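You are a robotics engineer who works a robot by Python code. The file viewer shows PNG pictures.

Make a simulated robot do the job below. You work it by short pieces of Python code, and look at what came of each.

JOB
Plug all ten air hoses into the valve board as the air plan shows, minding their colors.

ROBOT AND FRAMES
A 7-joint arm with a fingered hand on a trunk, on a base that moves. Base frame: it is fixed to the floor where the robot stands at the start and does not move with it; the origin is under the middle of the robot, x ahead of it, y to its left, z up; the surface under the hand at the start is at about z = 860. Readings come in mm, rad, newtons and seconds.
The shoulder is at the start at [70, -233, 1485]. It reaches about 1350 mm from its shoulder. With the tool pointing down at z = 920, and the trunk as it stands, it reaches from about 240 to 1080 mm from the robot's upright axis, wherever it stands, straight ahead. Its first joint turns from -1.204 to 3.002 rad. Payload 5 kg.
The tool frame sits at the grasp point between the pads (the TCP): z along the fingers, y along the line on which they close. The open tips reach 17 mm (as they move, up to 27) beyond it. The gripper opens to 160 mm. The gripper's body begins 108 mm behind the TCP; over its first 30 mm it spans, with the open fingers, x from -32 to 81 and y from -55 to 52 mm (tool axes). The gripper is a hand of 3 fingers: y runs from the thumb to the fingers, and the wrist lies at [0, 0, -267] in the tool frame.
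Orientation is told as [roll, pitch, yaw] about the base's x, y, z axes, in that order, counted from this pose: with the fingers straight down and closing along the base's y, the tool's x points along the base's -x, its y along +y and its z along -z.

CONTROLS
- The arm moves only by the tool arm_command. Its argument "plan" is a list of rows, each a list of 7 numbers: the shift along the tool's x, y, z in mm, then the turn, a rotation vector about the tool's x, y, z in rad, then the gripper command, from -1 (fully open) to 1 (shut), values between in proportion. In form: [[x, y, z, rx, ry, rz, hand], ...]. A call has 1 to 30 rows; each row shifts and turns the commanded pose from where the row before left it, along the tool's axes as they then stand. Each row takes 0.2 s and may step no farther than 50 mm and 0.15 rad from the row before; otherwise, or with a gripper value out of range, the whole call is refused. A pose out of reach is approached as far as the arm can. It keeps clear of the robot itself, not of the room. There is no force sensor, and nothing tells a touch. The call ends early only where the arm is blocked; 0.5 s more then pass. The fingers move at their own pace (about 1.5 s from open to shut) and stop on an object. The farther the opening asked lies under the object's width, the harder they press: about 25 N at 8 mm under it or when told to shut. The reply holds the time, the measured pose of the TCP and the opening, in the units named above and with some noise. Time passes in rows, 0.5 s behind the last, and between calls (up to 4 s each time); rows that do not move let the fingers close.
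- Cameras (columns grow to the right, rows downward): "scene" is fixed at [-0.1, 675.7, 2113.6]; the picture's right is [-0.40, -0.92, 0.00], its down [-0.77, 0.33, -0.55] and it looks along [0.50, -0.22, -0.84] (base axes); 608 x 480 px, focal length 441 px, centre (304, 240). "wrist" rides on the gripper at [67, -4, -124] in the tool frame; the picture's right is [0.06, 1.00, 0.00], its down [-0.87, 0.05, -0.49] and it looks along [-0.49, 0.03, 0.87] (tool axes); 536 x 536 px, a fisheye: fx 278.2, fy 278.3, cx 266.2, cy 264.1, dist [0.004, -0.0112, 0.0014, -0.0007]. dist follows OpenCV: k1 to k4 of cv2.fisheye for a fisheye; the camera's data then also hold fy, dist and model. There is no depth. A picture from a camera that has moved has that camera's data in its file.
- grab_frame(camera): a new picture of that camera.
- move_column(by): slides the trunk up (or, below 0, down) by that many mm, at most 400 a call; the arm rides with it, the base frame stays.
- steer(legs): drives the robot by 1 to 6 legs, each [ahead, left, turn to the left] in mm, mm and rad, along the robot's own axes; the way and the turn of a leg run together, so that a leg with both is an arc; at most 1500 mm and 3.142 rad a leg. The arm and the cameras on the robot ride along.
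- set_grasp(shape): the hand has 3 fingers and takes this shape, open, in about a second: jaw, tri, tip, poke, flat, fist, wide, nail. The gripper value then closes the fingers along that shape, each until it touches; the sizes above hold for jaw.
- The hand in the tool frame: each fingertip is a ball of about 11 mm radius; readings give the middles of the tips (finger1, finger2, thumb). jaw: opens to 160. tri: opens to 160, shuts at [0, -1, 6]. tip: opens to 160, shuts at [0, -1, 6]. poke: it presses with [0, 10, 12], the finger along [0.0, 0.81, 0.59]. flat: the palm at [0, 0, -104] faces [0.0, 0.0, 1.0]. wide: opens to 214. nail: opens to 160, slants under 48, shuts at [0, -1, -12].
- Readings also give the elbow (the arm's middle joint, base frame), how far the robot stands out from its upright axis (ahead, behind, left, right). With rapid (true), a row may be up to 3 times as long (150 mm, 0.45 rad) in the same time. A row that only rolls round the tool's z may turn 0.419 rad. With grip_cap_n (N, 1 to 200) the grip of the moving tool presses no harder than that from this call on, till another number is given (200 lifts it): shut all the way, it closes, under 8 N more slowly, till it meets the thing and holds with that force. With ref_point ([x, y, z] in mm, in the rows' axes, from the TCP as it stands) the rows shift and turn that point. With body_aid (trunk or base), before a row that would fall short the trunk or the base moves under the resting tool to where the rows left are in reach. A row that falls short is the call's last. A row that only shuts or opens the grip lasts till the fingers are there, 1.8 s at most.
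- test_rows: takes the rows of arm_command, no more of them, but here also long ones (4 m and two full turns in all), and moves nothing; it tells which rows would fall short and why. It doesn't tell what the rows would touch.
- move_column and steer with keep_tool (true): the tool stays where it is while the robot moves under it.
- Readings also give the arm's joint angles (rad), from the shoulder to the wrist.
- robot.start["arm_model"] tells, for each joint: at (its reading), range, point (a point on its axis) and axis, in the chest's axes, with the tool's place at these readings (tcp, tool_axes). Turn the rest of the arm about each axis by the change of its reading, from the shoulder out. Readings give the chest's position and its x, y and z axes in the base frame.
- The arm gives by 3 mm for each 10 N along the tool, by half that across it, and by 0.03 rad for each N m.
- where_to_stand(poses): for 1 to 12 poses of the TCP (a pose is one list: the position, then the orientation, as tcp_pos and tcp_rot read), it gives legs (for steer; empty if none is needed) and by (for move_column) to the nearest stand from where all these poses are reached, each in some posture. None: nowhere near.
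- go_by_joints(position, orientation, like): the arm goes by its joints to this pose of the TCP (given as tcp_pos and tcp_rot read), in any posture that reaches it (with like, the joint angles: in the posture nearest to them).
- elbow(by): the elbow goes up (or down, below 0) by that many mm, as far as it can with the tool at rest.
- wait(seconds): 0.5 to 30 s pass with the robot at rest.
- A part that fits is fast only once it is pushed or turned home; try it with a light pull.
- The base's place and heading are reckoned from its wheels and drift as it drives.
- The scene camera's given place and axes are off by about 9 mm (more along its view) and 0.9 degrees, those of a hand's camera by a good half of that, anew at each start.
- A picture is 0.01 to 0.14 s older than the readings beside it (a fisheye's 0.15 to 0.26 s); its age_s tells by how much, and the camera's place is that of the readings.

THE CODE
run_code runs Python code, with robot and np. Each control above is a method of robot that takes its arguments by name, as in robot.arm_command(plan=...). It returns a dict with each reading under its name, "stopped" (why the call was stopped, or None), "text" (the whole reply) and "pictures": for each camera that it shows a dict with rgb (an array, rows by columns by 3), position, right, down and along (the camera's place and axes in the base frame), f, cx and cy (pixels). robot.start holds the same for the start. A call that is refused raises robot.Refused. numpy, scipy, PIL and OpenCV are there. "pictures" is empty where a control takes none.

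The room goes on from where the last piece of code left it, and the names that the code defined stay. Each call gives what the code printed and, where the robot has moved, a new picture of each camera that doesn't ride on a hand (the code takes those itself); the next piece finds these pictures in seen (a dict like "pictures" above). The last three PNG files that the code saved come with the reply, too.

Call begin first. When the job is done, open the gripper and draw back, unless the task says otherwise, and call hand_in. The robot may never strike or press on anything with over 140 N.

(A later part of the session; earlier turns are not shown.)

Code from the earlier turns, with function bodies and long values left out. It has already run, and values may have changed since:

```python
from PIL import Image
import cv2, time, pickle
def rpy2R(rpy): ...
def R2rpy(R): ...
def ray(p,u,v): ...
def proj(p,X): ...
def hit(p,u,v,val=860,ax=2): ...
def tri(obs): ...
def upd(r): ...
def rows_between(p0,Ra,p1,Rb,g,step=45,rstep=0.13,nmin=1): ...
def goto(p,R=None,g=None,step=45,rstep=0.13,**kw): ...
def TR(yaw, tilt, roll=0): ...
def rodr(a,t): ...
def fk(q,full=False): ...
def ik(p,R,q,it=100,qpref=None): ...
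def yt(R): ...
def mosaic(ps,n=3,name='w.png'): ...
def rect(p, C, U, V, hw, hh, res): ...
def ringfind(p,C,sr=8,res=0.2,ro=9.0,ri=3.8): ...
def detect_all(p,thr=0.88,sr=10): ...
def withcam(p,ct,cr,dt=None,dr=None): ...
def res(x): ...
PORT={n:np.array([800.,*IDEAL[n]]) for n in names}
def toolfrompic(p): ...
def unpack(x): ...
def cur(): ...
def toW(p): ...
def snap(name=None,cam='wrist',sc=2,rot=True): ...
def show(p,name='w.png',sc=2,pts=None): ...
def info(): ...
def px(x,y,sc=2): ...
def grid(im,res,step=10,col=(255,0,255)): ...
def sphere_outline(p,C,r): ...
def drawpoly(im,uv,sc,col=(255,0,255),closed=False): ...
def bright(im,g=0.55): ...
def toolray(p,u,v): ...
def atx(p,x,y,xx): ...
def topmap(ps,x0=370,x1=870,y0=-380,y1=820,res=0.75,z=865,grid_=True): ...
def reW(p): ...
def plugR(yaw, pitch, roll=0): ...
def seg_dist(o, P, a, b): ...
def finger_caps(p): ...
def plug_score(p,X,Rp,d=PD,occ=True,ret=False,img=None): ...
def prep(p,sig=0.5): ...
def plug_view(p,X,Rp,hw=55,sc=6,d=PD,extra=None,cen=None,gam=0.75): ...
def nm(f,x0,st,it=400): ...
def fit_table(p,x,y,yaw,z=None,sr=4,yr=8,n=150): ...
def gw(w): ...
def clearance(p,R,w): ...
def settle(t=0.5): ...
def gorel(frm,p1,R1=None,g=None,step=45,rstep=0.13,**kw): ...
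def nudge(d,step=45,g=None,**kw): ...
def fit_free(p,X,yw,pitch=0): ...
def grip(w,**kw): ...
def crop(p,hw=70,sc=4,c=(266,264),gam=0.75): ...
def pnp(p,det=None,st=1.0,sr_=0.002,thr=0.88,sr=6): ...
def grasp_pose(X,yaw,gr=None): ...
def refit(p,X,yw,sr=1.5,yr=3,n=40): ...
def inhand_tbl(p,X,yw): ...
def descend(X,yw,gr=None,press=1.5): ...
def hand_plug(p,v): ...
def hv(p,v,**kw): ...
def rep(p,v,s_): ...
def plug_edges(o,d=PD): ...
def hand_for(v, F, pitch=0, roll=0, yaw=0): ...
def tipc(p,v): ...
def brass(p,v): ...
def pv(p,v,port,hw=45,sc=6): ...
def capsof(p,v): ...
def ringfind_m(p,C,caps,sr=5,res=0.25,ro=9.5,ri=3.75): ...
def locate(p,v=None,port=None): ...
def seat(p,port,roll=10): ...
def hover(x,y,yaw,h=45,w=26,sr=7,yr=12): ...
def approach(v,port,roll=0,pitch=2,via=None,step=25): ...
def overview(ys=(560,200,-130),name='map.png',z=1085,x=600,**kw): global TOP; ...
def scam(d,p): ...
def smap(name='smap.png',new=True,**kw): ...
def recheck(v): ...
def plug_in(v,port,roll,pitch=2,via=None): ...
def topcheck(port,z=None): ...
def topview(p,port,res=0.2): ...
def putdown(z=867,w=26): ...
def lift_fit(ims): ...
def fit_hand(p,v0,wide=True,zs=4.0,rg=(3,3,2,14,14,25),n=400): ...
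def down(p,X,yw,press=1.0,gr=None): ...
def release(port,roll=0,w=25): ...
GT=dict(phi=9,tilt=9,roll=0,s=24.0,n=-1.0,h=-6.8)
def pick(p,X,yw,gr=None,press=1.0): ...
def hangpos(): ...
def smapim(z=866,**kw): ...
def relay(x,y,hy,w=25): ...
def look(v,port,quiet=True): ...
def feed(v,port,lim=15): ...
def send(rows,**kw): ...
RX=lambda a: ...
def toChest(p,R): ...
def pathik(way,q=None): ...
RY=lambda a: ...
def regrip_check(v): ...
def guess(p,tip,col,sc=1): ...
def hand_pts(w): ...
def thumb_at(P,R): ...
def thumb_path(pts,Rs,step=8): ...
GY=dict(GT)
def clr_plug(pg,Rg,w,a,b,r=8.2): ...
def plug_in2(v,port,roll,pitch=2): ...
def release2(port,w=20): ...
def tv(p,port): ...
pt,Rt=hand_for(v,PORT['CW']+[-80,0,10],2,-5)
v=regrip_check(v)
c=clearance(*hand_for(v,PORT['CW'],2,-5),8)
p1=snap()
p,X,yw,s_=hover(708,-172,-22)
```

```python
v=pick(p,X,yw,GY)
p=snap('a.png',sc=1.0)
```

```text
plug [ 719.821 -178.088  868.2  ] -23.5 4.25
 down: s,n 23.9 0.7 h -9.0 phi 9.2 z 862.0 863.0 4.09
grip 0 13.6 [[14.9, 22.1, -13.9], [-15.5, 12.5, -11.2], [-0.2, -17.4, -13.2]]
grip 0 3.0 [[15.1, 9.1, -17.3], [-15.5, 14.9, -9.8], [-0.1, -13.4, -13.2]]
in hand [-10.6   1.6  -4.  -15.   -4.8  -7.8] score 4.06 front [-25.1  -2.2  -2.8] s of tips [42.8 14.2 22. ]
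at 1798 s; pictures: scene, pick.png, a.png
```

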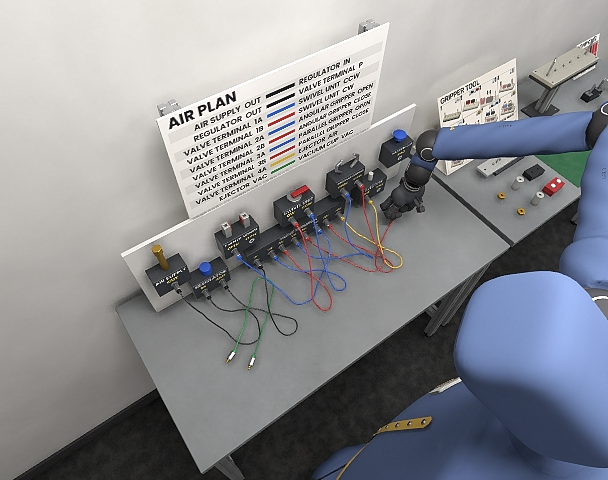

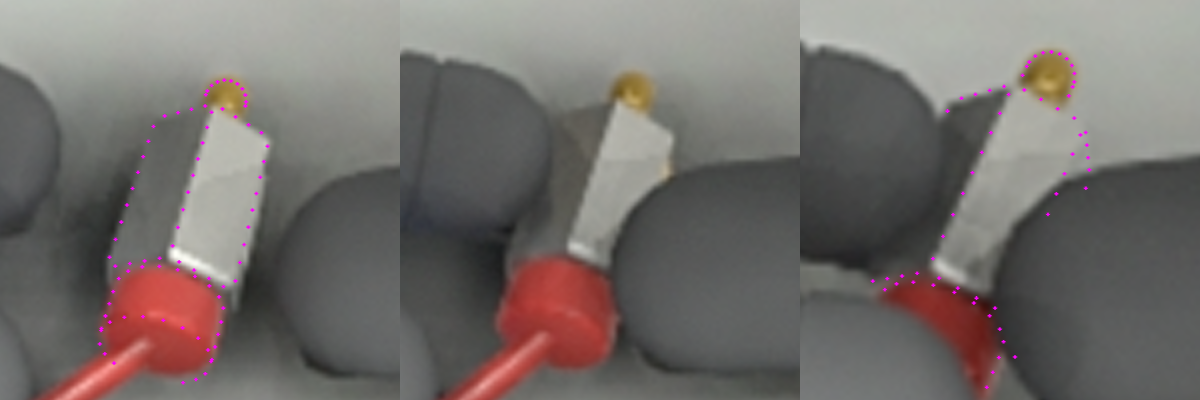

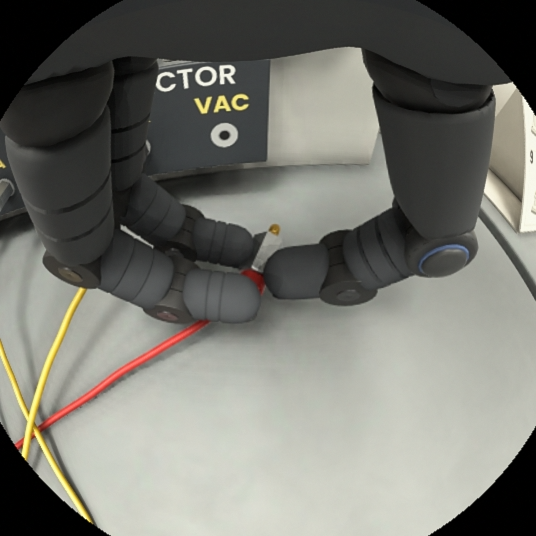

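```python
goto([650,-230,900],TR(-40,8),step=15)
goto([570,-300,900],TR(-70,8),step=12);settle();a=smapim(y0=-380,y1=250)
goto([520,-335,900],TR(-80,8),step=8);settle();info()
v=recheck(v)
Image.fromarray(np.hstack([a,smapim(y0=-380,y1=250)])).save('b.png')
```

```text
t 1804.7 tcp [ 519.4 -333.6  900.4] yaw,tilt,roll [-80.15   8.4    0.09] w 0.0 q [ 1.52  1.5  -2.01  1.79 -1.1  -0.26  1.67] elb [ 148. -377. 1463.] col -875.0
in hand [-10.8   2.3  -3.8 -15.1  -4.6 -10.5] score 4.17 front [-25.2  -1.6  -2.6] s of tips [42.2 13.7 22.7]
at 1805 s; pictures: scene, b.png
```

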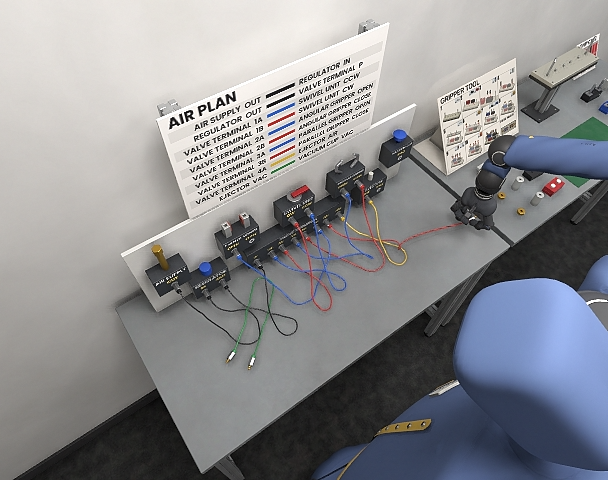

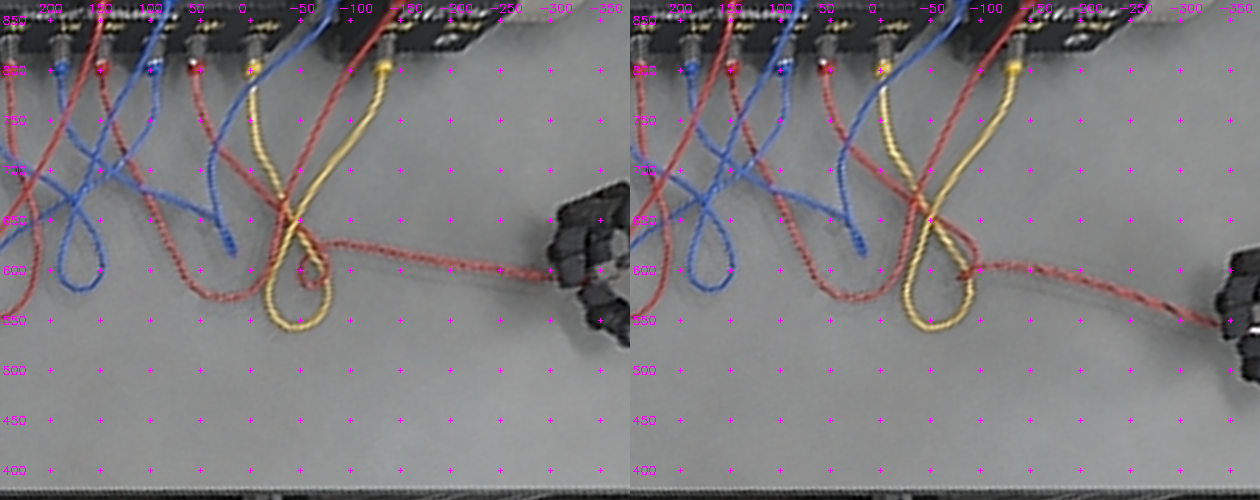

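```python
goto([500,-290,930],TR(-20,8),step=10,rstep=0.1)
goto([490,-220,960],TR(50,8),step=10,rstep=0.1);settle();info()
p=snap('a.png',sc=1.6);v=recheck(v)
Image.fromarray(topmap([p],x0=480,x1=740,y0=-200,y1=60,res=0.3,z=870,grid_=False)).save('b.png')
```

```text
t 1810.7 tcp [ 489.3 -219.3  959. ] yaw,tilt,roll [50.18  8.08  0.29] w 0.0 q [ 1.42  1.62 -1.8   2.   -1.1  -0.08 -0.52] elb [  83. -381. 1470.] col -872.0
in hand [-10.7   2.8  -3.6 -16.4  -4.4  -9.1] score 4.67 front [-25.   -1.4  -2.5] s of tips [41.9 13.7 22.1]
at 1811 s; pictures: scene, a.png, b.png
```

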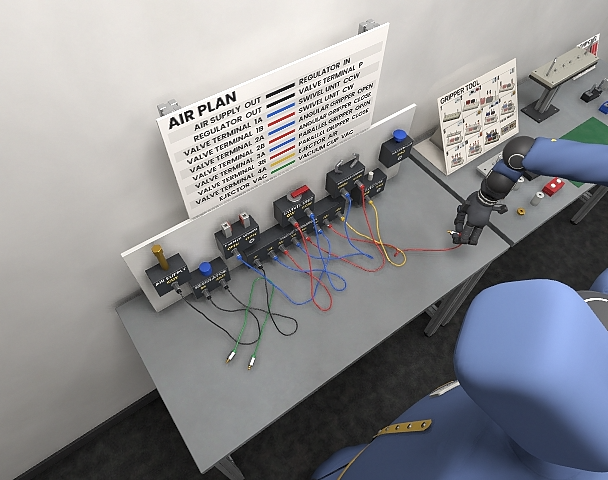

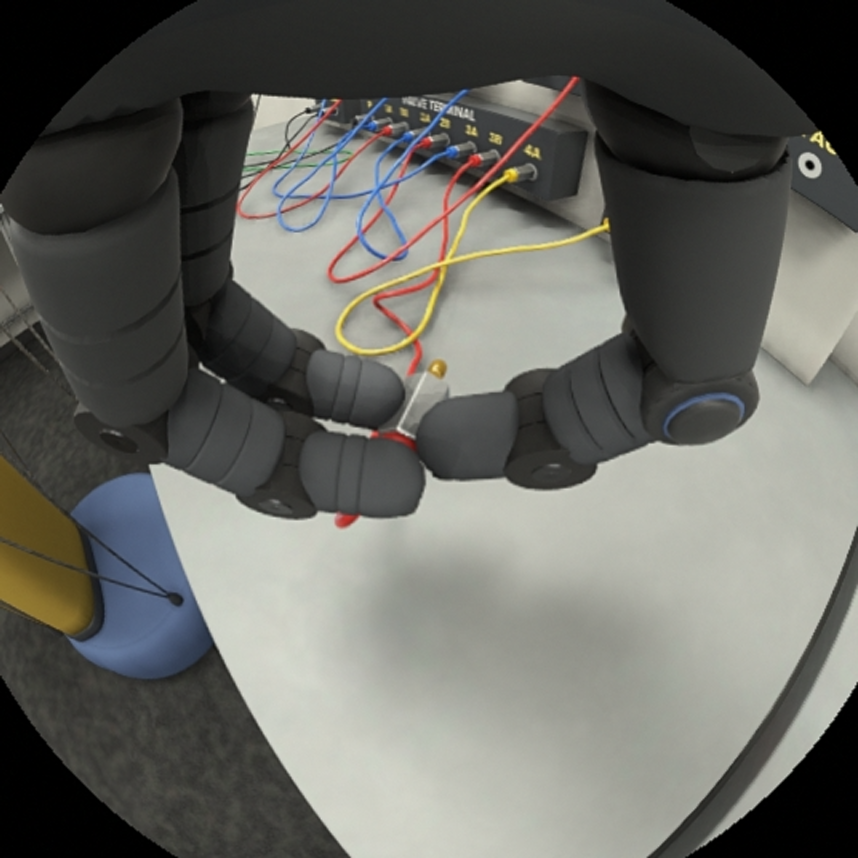

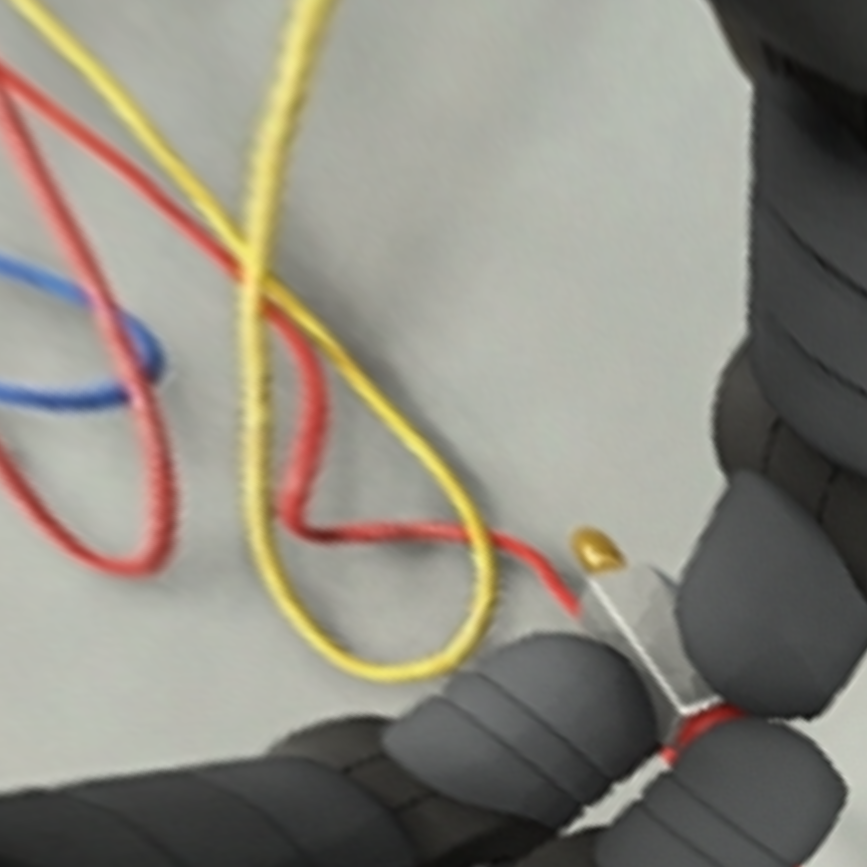

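```python
goto([440,-170,900],TR(90,8),step=12,rstep=0.1)
goto([385,-60,900],TR(130,8),step=12)
goto([375,100,905],TR(140,8),step=12);settle();a=smapim(y0=-200,y1=560)
goto([400,280,930],TR(130,8),step=15)
goto([440,420,980],TR(115,8),step=12);settle();info()
v=recheck(v)
Image.fromarray(np.hstack([a,smapim(y0=-200,y1=560)])).save('b.png')
```

```text
t 1826.6 tcp [440.9 419.  979.9] yaw,tilt,roll [114.68   7.75  -0.25] w 0.0 q [ 1.49  0.41 -1.88  2.31 -1.23 -0.27 -0.15] elb [ 597.   -8. 1434.] col -872.0
in hand [-10.9   2.5  -3.4 -15.9  -3.6 -10.6] score 4.19 front [-25.3  -1.6  -2.4] s of tips [42.1 13.8 22.4]
at 1827 s; pictures: scene, b.png
```

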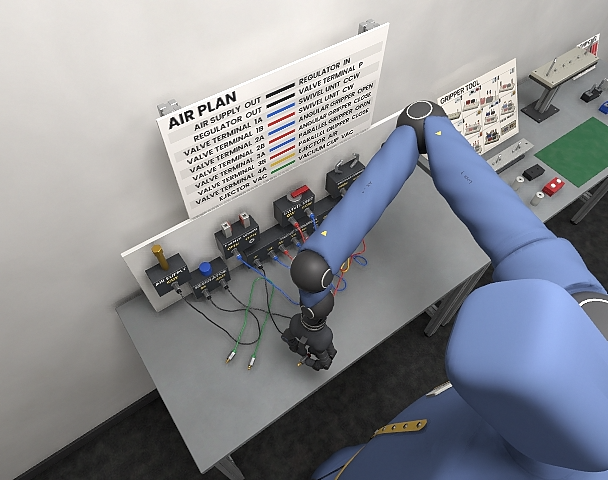

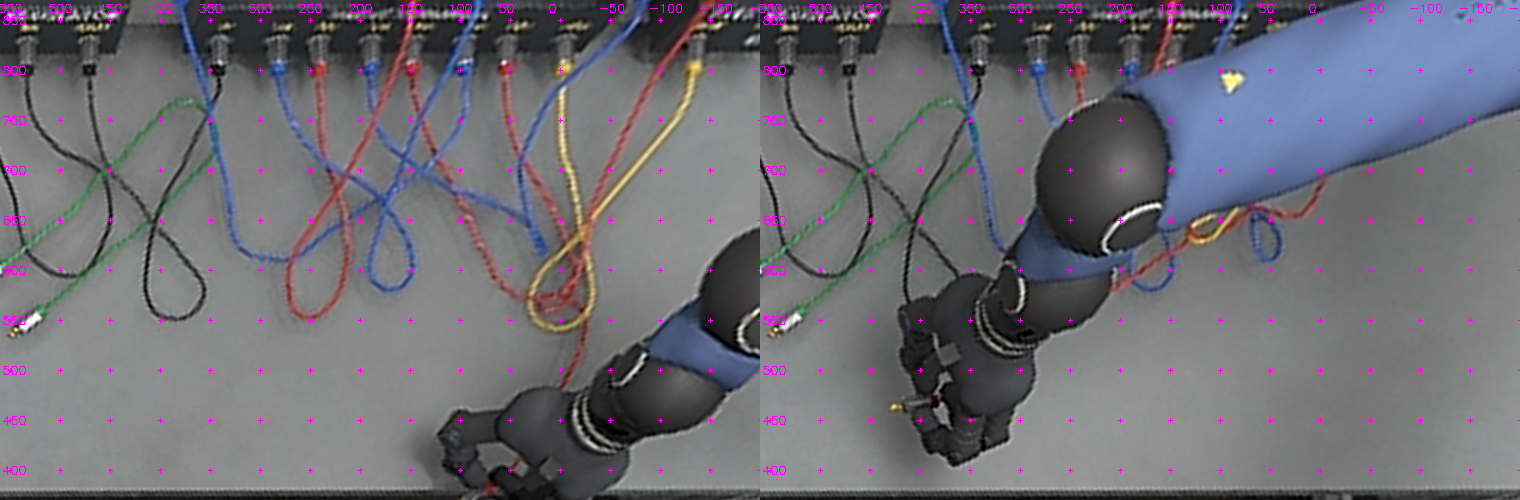

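```python
goto([460,380,1000],TR(50,8),step=10,rstep=0.1)
goto([490,320,1020],TR(-30,8),step=10,rstep=0.1);settle();info()
p=snap('a.png',sc=1.8);v=recheck(v)
goto([490,300,1020],TR(-5,8),step=10,rstep=0.1);settle();p=snap('b.png',sc=1.8)
```

```text
t 1833.7 tcp [ 489.9  321.5 1020.9] yaw,tilt,roll [-29.92   8.07  -0.51] w 0.0 q [ 1.75  0.39 -2.07  2.39 -1.27 -0.27  2.47] elb [ 598.    2. 1558.] col -874.0
in hand [-11.1   2.4  -3.2 -16.   -4.2 -10.5] score 3.87 front [-25.5  -1.8  -2.1] s of tips [42.4 14.1 22.7]
at 1837 s; pictures: scene, a.png, b.png
```

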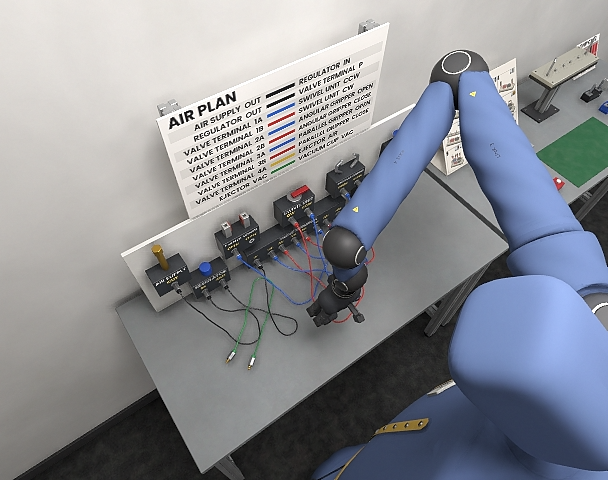

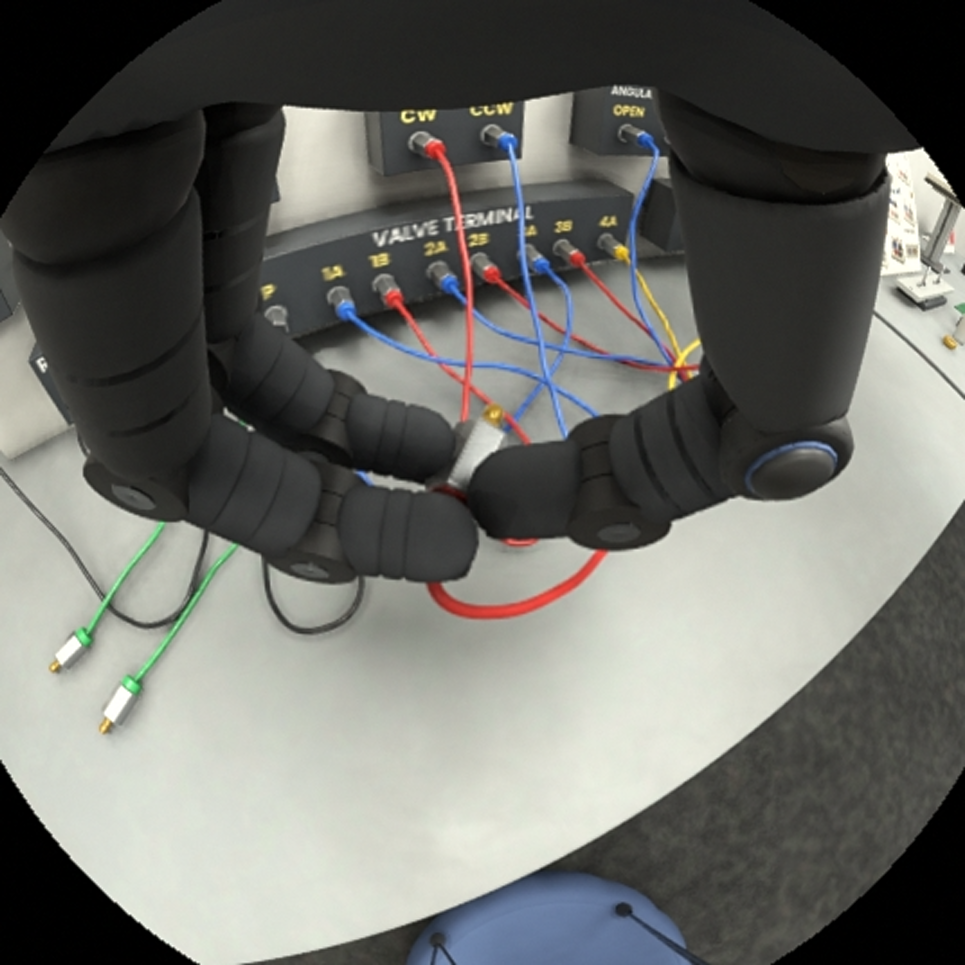

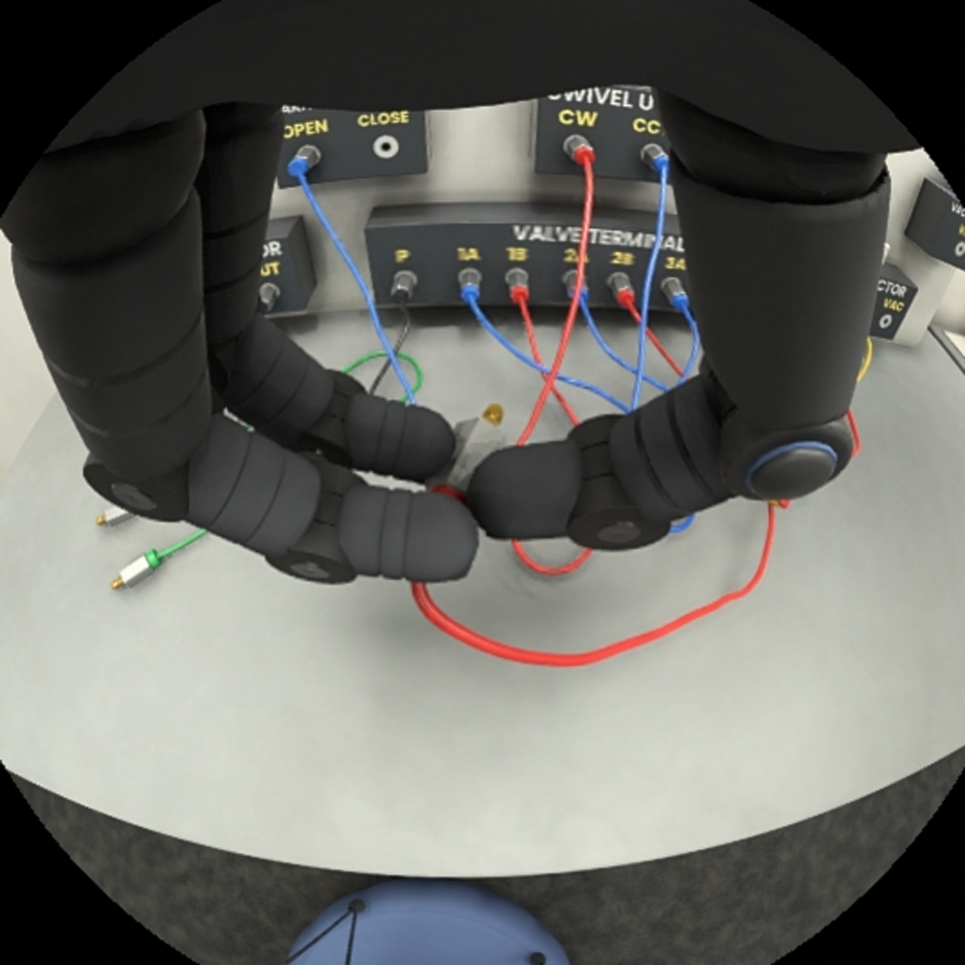

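```python
goto([480,130,1010],TR(-20,4),step=15,rstep=0.1);settle();p=snap('a.png',sc=1.8)
goto([540,60,1040],TR(-10,-8),step=15,rstep=0.1);settle();p=snap('b.png',sc=1.8);v=recheck(v)
```

```text
in hand [-11.2   2.7  -3.1 -18.   -3.5  -8.1] score 4.22 front [-25.4  -1.9  -2.1] s of tips [42.1 14.5 22. ]
at 1842 s; pictures: scene, a.png, b.png
```

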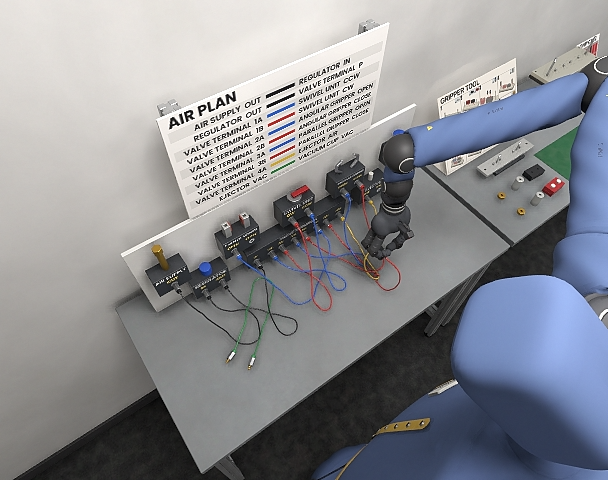

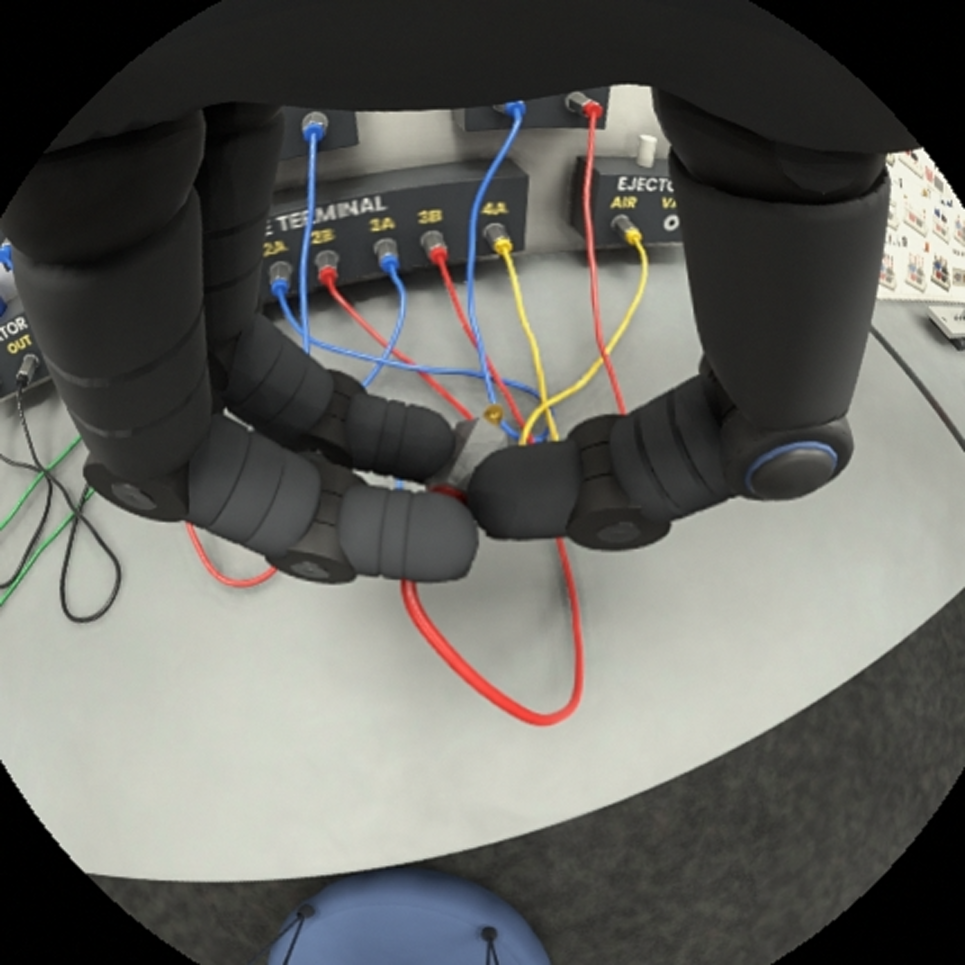

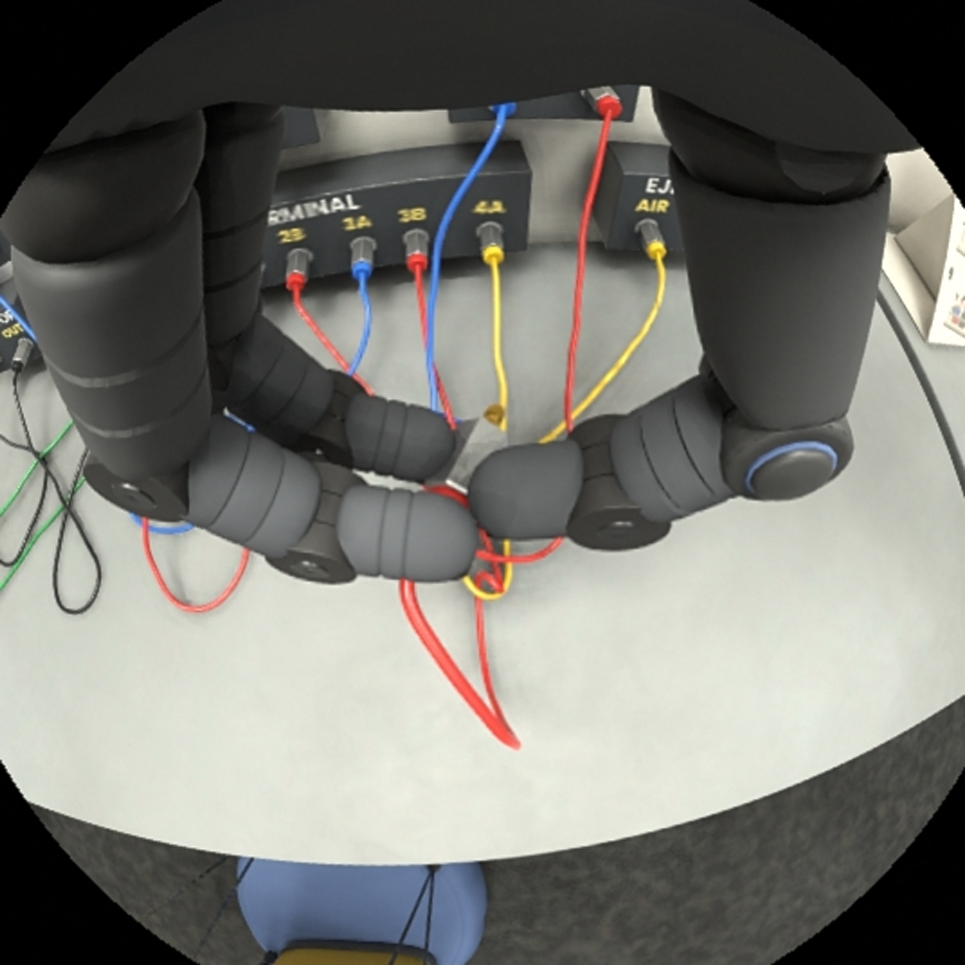

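```python
goto([520,80,1030],TR(40,0),step=12,rstep=0.1)
goto([540,120,970],TR(95,-5),step=12,rstep=0.1);settle();p=snap('a.png',sc=1.8);v=recheck(v)
Image.fromarray(topmap([p],x0=490,x1=690,y0=-70,y1=130,res=0.25,z=872)).save('b.png')
```

```text
in hand [-11.3   2.4  -2.9 -17.3  -3.9  -9.5] score 4.21 front [-25.6  -2.   -1.9] s of tips [42.5 14.6 22.5]
at 1848 s; pictures: scene, a.png, b.png
```

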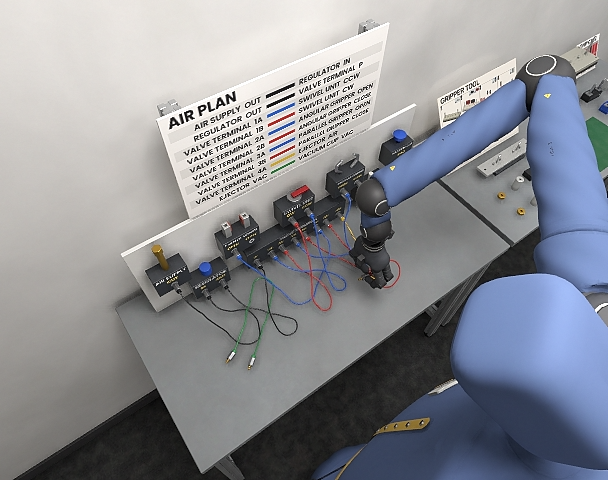

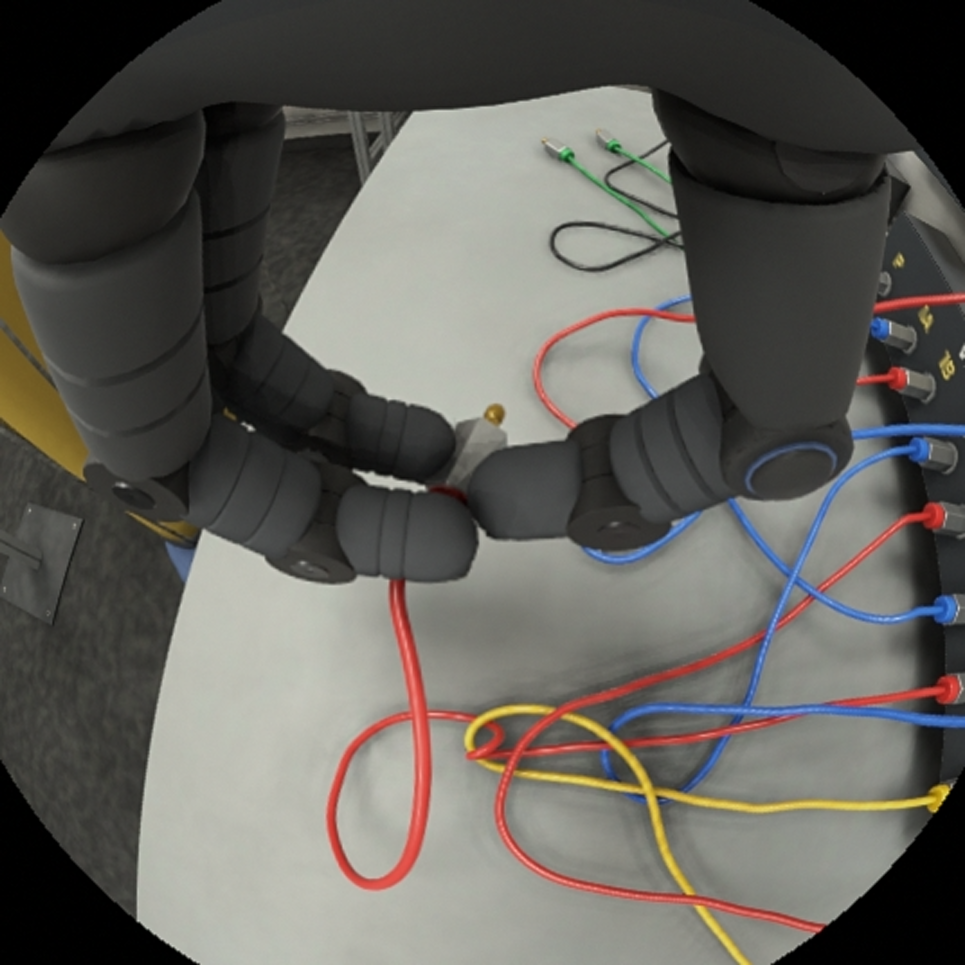

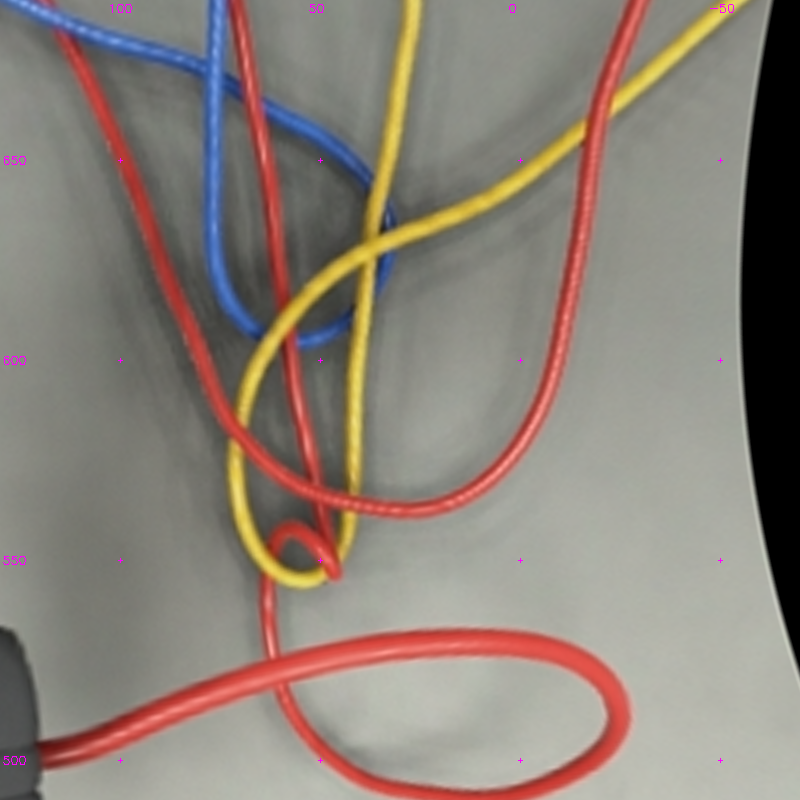

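```python
goto([490,40,980],TR(20,6),step=15,rstep=0.1)
goto([450,-120,930],TR(-50,8),step=15,rstep=0.1)
ims=[]
for q in ([450,-260,905],[445,-305,905],[440,-335,905]):
    goto(q,TR(-85,8),step=8,rstep=0.1);settle();v=recheck(v);t,R=cur()
    X,Rp=hand_plug(dict(tcp=(t,R)),v);print('dist',np.linalg.norm(X-31*Rp[:,0]-[769,80,920]).round())
    ims.append(smapim(y0=-380,y1=200))
Image.fromarray(np.hstack(ims)).save('b.png')
```

```text
in hand [-11.5   2.4  -2.7 -17.6  -4.   -9.2] score 4.4 front [-25.8  -2.1  -1.7] s of tips [42.7 14.9 22.7]
dist 458.0
in hand [-11.7   2.3  -2.7 -17.3  -4.  -10.6] score 4.22 front [-25.9  -2.2  -1.6] s of tips [42.9 15.  22.9]
dist 495.0
in hand [-11.7   2.6  -2.5 -18.1  -3.6  -7.8] score 4.5 front [-26.   -2.   -1.6] s of tips [42.7 15.1 22.6]
dist 523.0
at 1865 s; pictures: scene, b.png
```

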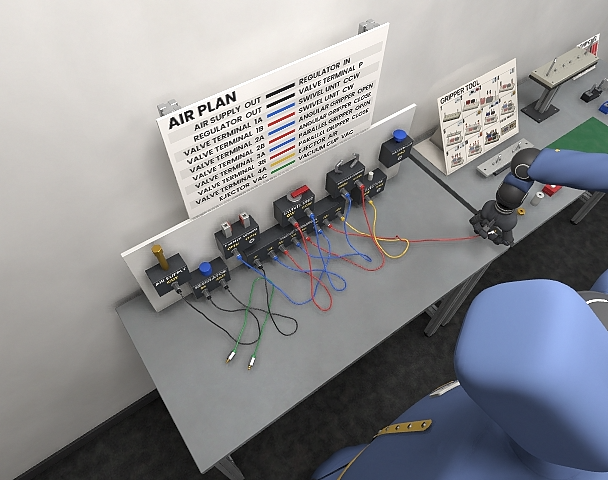

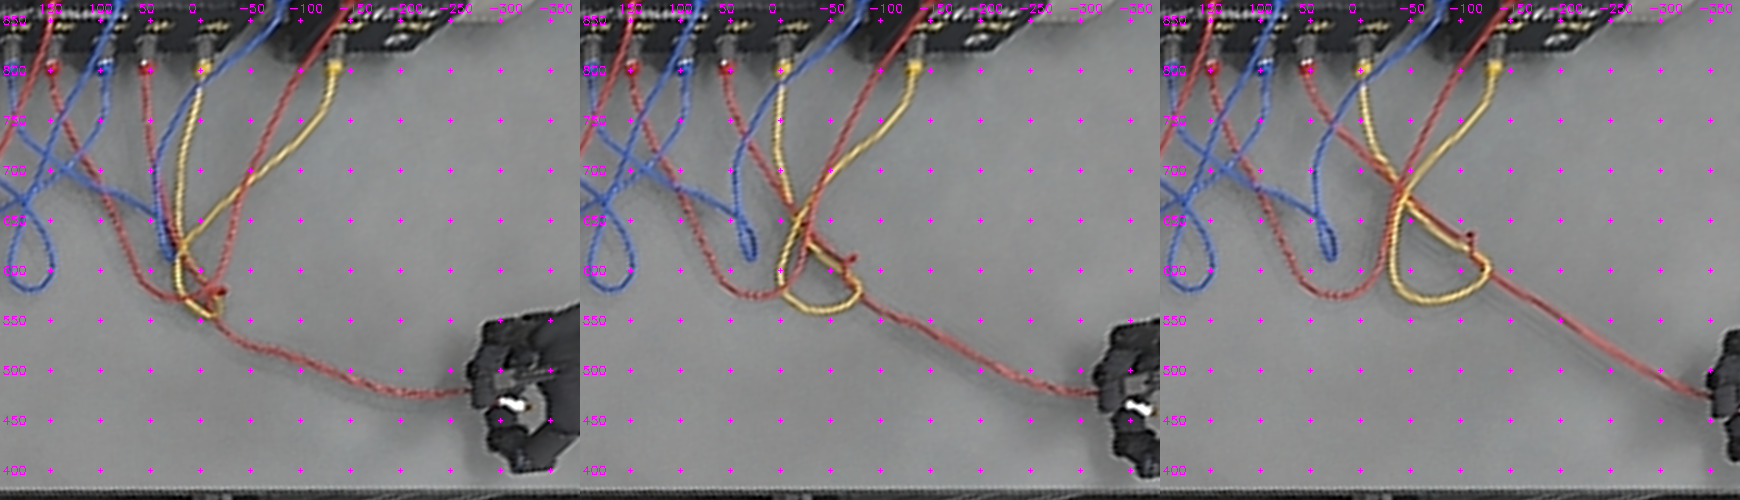

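```python
goto([452,-325,890],TR(-85,3),step=6,rstep=0.05)
putdown(z=865,w=26);settle(1)
a=smapim(y0=-380,y1=200)
goto([500,-250,1000],TR(-60,0),step=25)
goto([560,-170,1000],TR(-75,-10),step=25);settle()
p=snap('a.png',sc=1.6)
Image.fromarray(np.hstack([a,smapim(y0=-380,y1=200)])).save('b.png')
```

```text
grip 26 27.4 [[15.1, 27.1, -12.9], [-14.8, 22.5, -12.1], [-0.1, -24.6, -13.5]]
at 1877 s; pictures: scene, a.png, b.png
```

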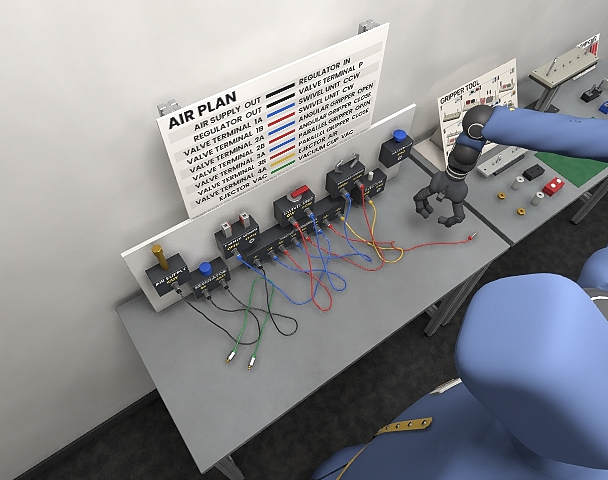

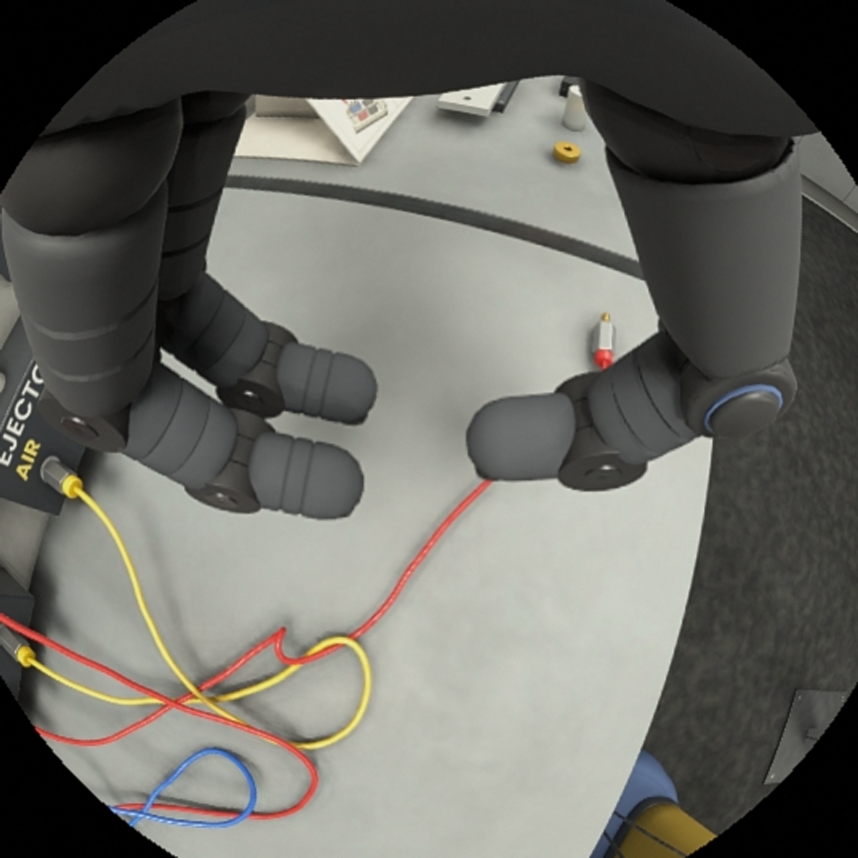

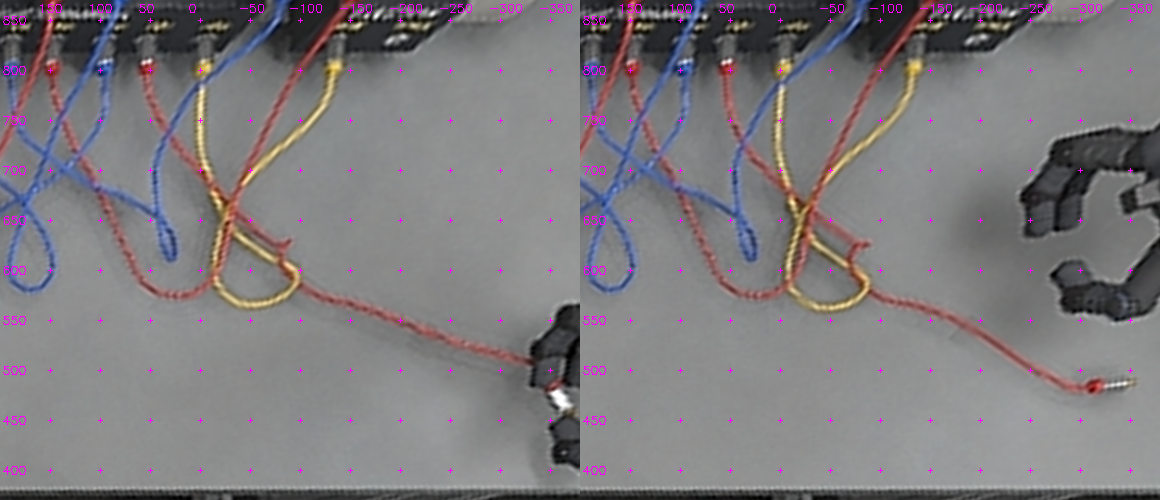

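```python
goto([585,-135,930],TR(-80,-12),step=20);settle();p1=snap();info()
goto([600,-110,945],TR(-80,-20),step=20);settle();p2=snap();info()
def low(p,y0=300,x0=60,x1=420,sc=3):
    im=np.rot90(bright(p['rgb'],0.8),2)[y0:,x0:x1];return cv2.resize(np.ascontiguousarray(im),None,fx=sc,fy=sc,interpolation=cv2.INTER_CUBIC)
Image.fromarray(low(p1)).save('a.png');Image.fromarray(low(p2)).save('b.png')
```

```text
t 1878.5 tcp [ 587.1 -135.1  929.5] yaw,tilt,roll [-79.94 -11.83  -0.19] w 26.7 q [ 1.39  1.33 -1.79  1.82 -1.13  0.05  1.87] elb [ 235. -358. 1451.] col -880.0
t 1879.7 tcp [ 599.4 -112.4  944.8] yaw,tilt,roll [-80.6  -20.31   0.3 ] w 26.7 q [ 1.38  1.33 -1.76  1.77 -1.11  0.21  1.84] elb [ 241. -353. 1449.] col -880.0
at 1880 s; pictures: scene, a.png, b.png
```

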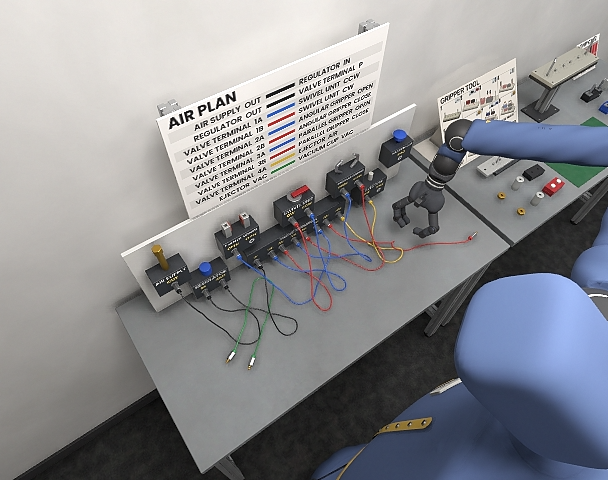

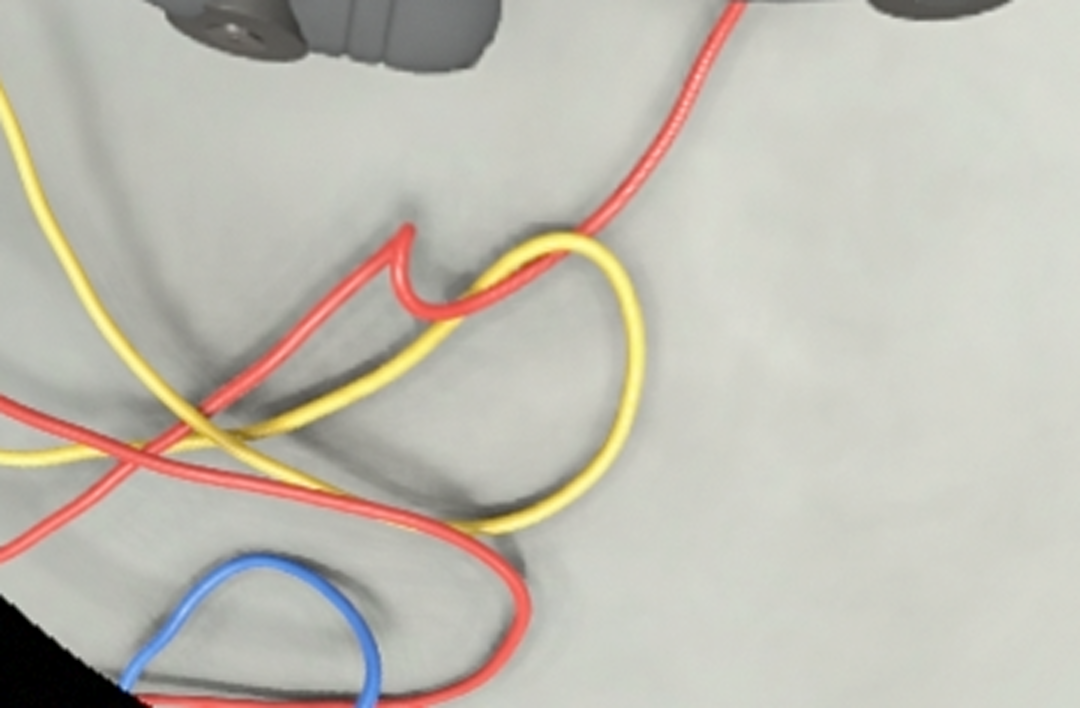

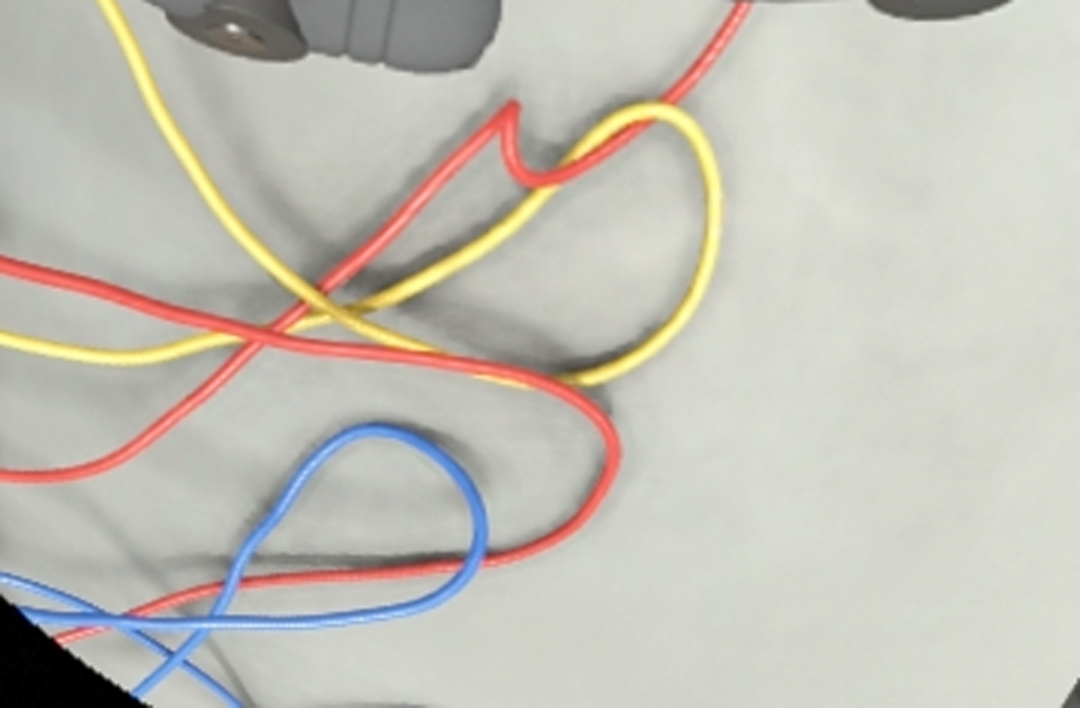

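```python
goto([560,-200,980],TR(-75,0),step=25)
goto([488,-315,950],TR(-72,4),step=25);settle()
p=snap();Image.fromarray(topmap([p],x0=400,x1=600,y0=-420,y1=-220,res=0.35,z=868)).save('b.png');show(p,'a.png',1.2)
```

```text
at 1885 s; pictures: scene, b.png, a.png
```

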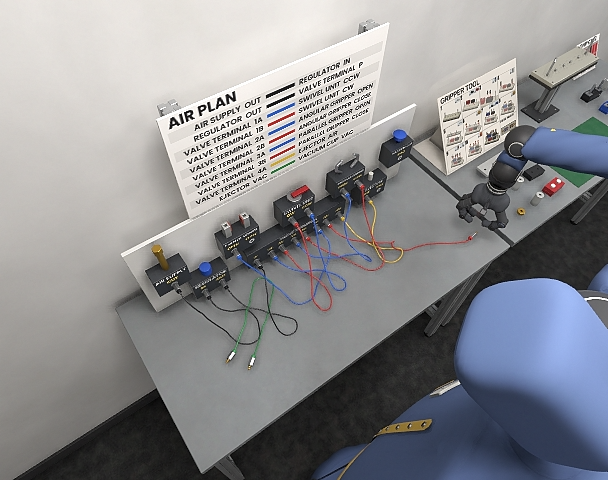

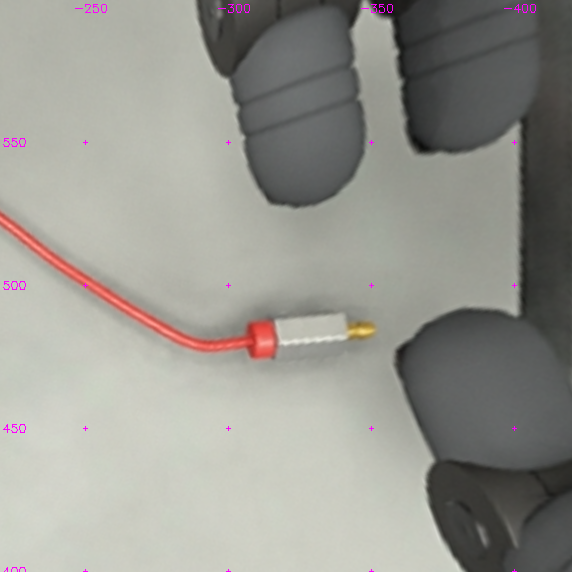

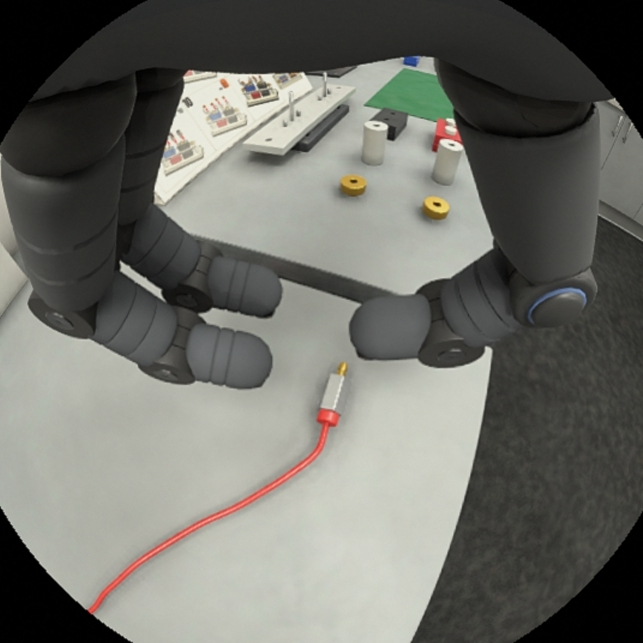

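```python
p,X,yw,s_=hover(483,-331,-85)
G3=dict(GT);G3['s']=23.3
if s_>3.3: v=pick(p,X,yw,G3)
p=snap('a.png',sc=1.2)
```

```text
t 1885.9 tcp [ 479.7 -319.6  904.4] yaw,tilt,roll [-73.81   5.94  -0.65] w 26.7 q [ 1.32  1.57 -1.8   1.86 -1.11 -0.24  1.56] elb [ 109. -384. 1464.] col -875.0
plug [ 482.641 -338.701  868.2  ] -83.8 4.53
plug [ 484.058 -338.065  868.2  ] -85.0 4.18
 down: s,n 24.4 0.3 h -8.2 phi 8.6 z 859.9 860.0 4.31
grip 0 5.2 [[15.0, 7.6, -11.9], [-14.7, 14.3, -11.9], [0.7, -18.0, -13.0]]
grip 0 0.0 [[15.2, 5.9, -11.1], [-15.2, 13.4, -11.0], [0.1, -16.4, -12.8]]
in hand [-10.3  -1.   -3.8  -4.5  -7.6   0.9] score 4.35 front [-25.1  -2.2  -1.8] s of tips [42.  12.2 25.1]
at 1896 s; pictures: scene, pick.png, a.png
```

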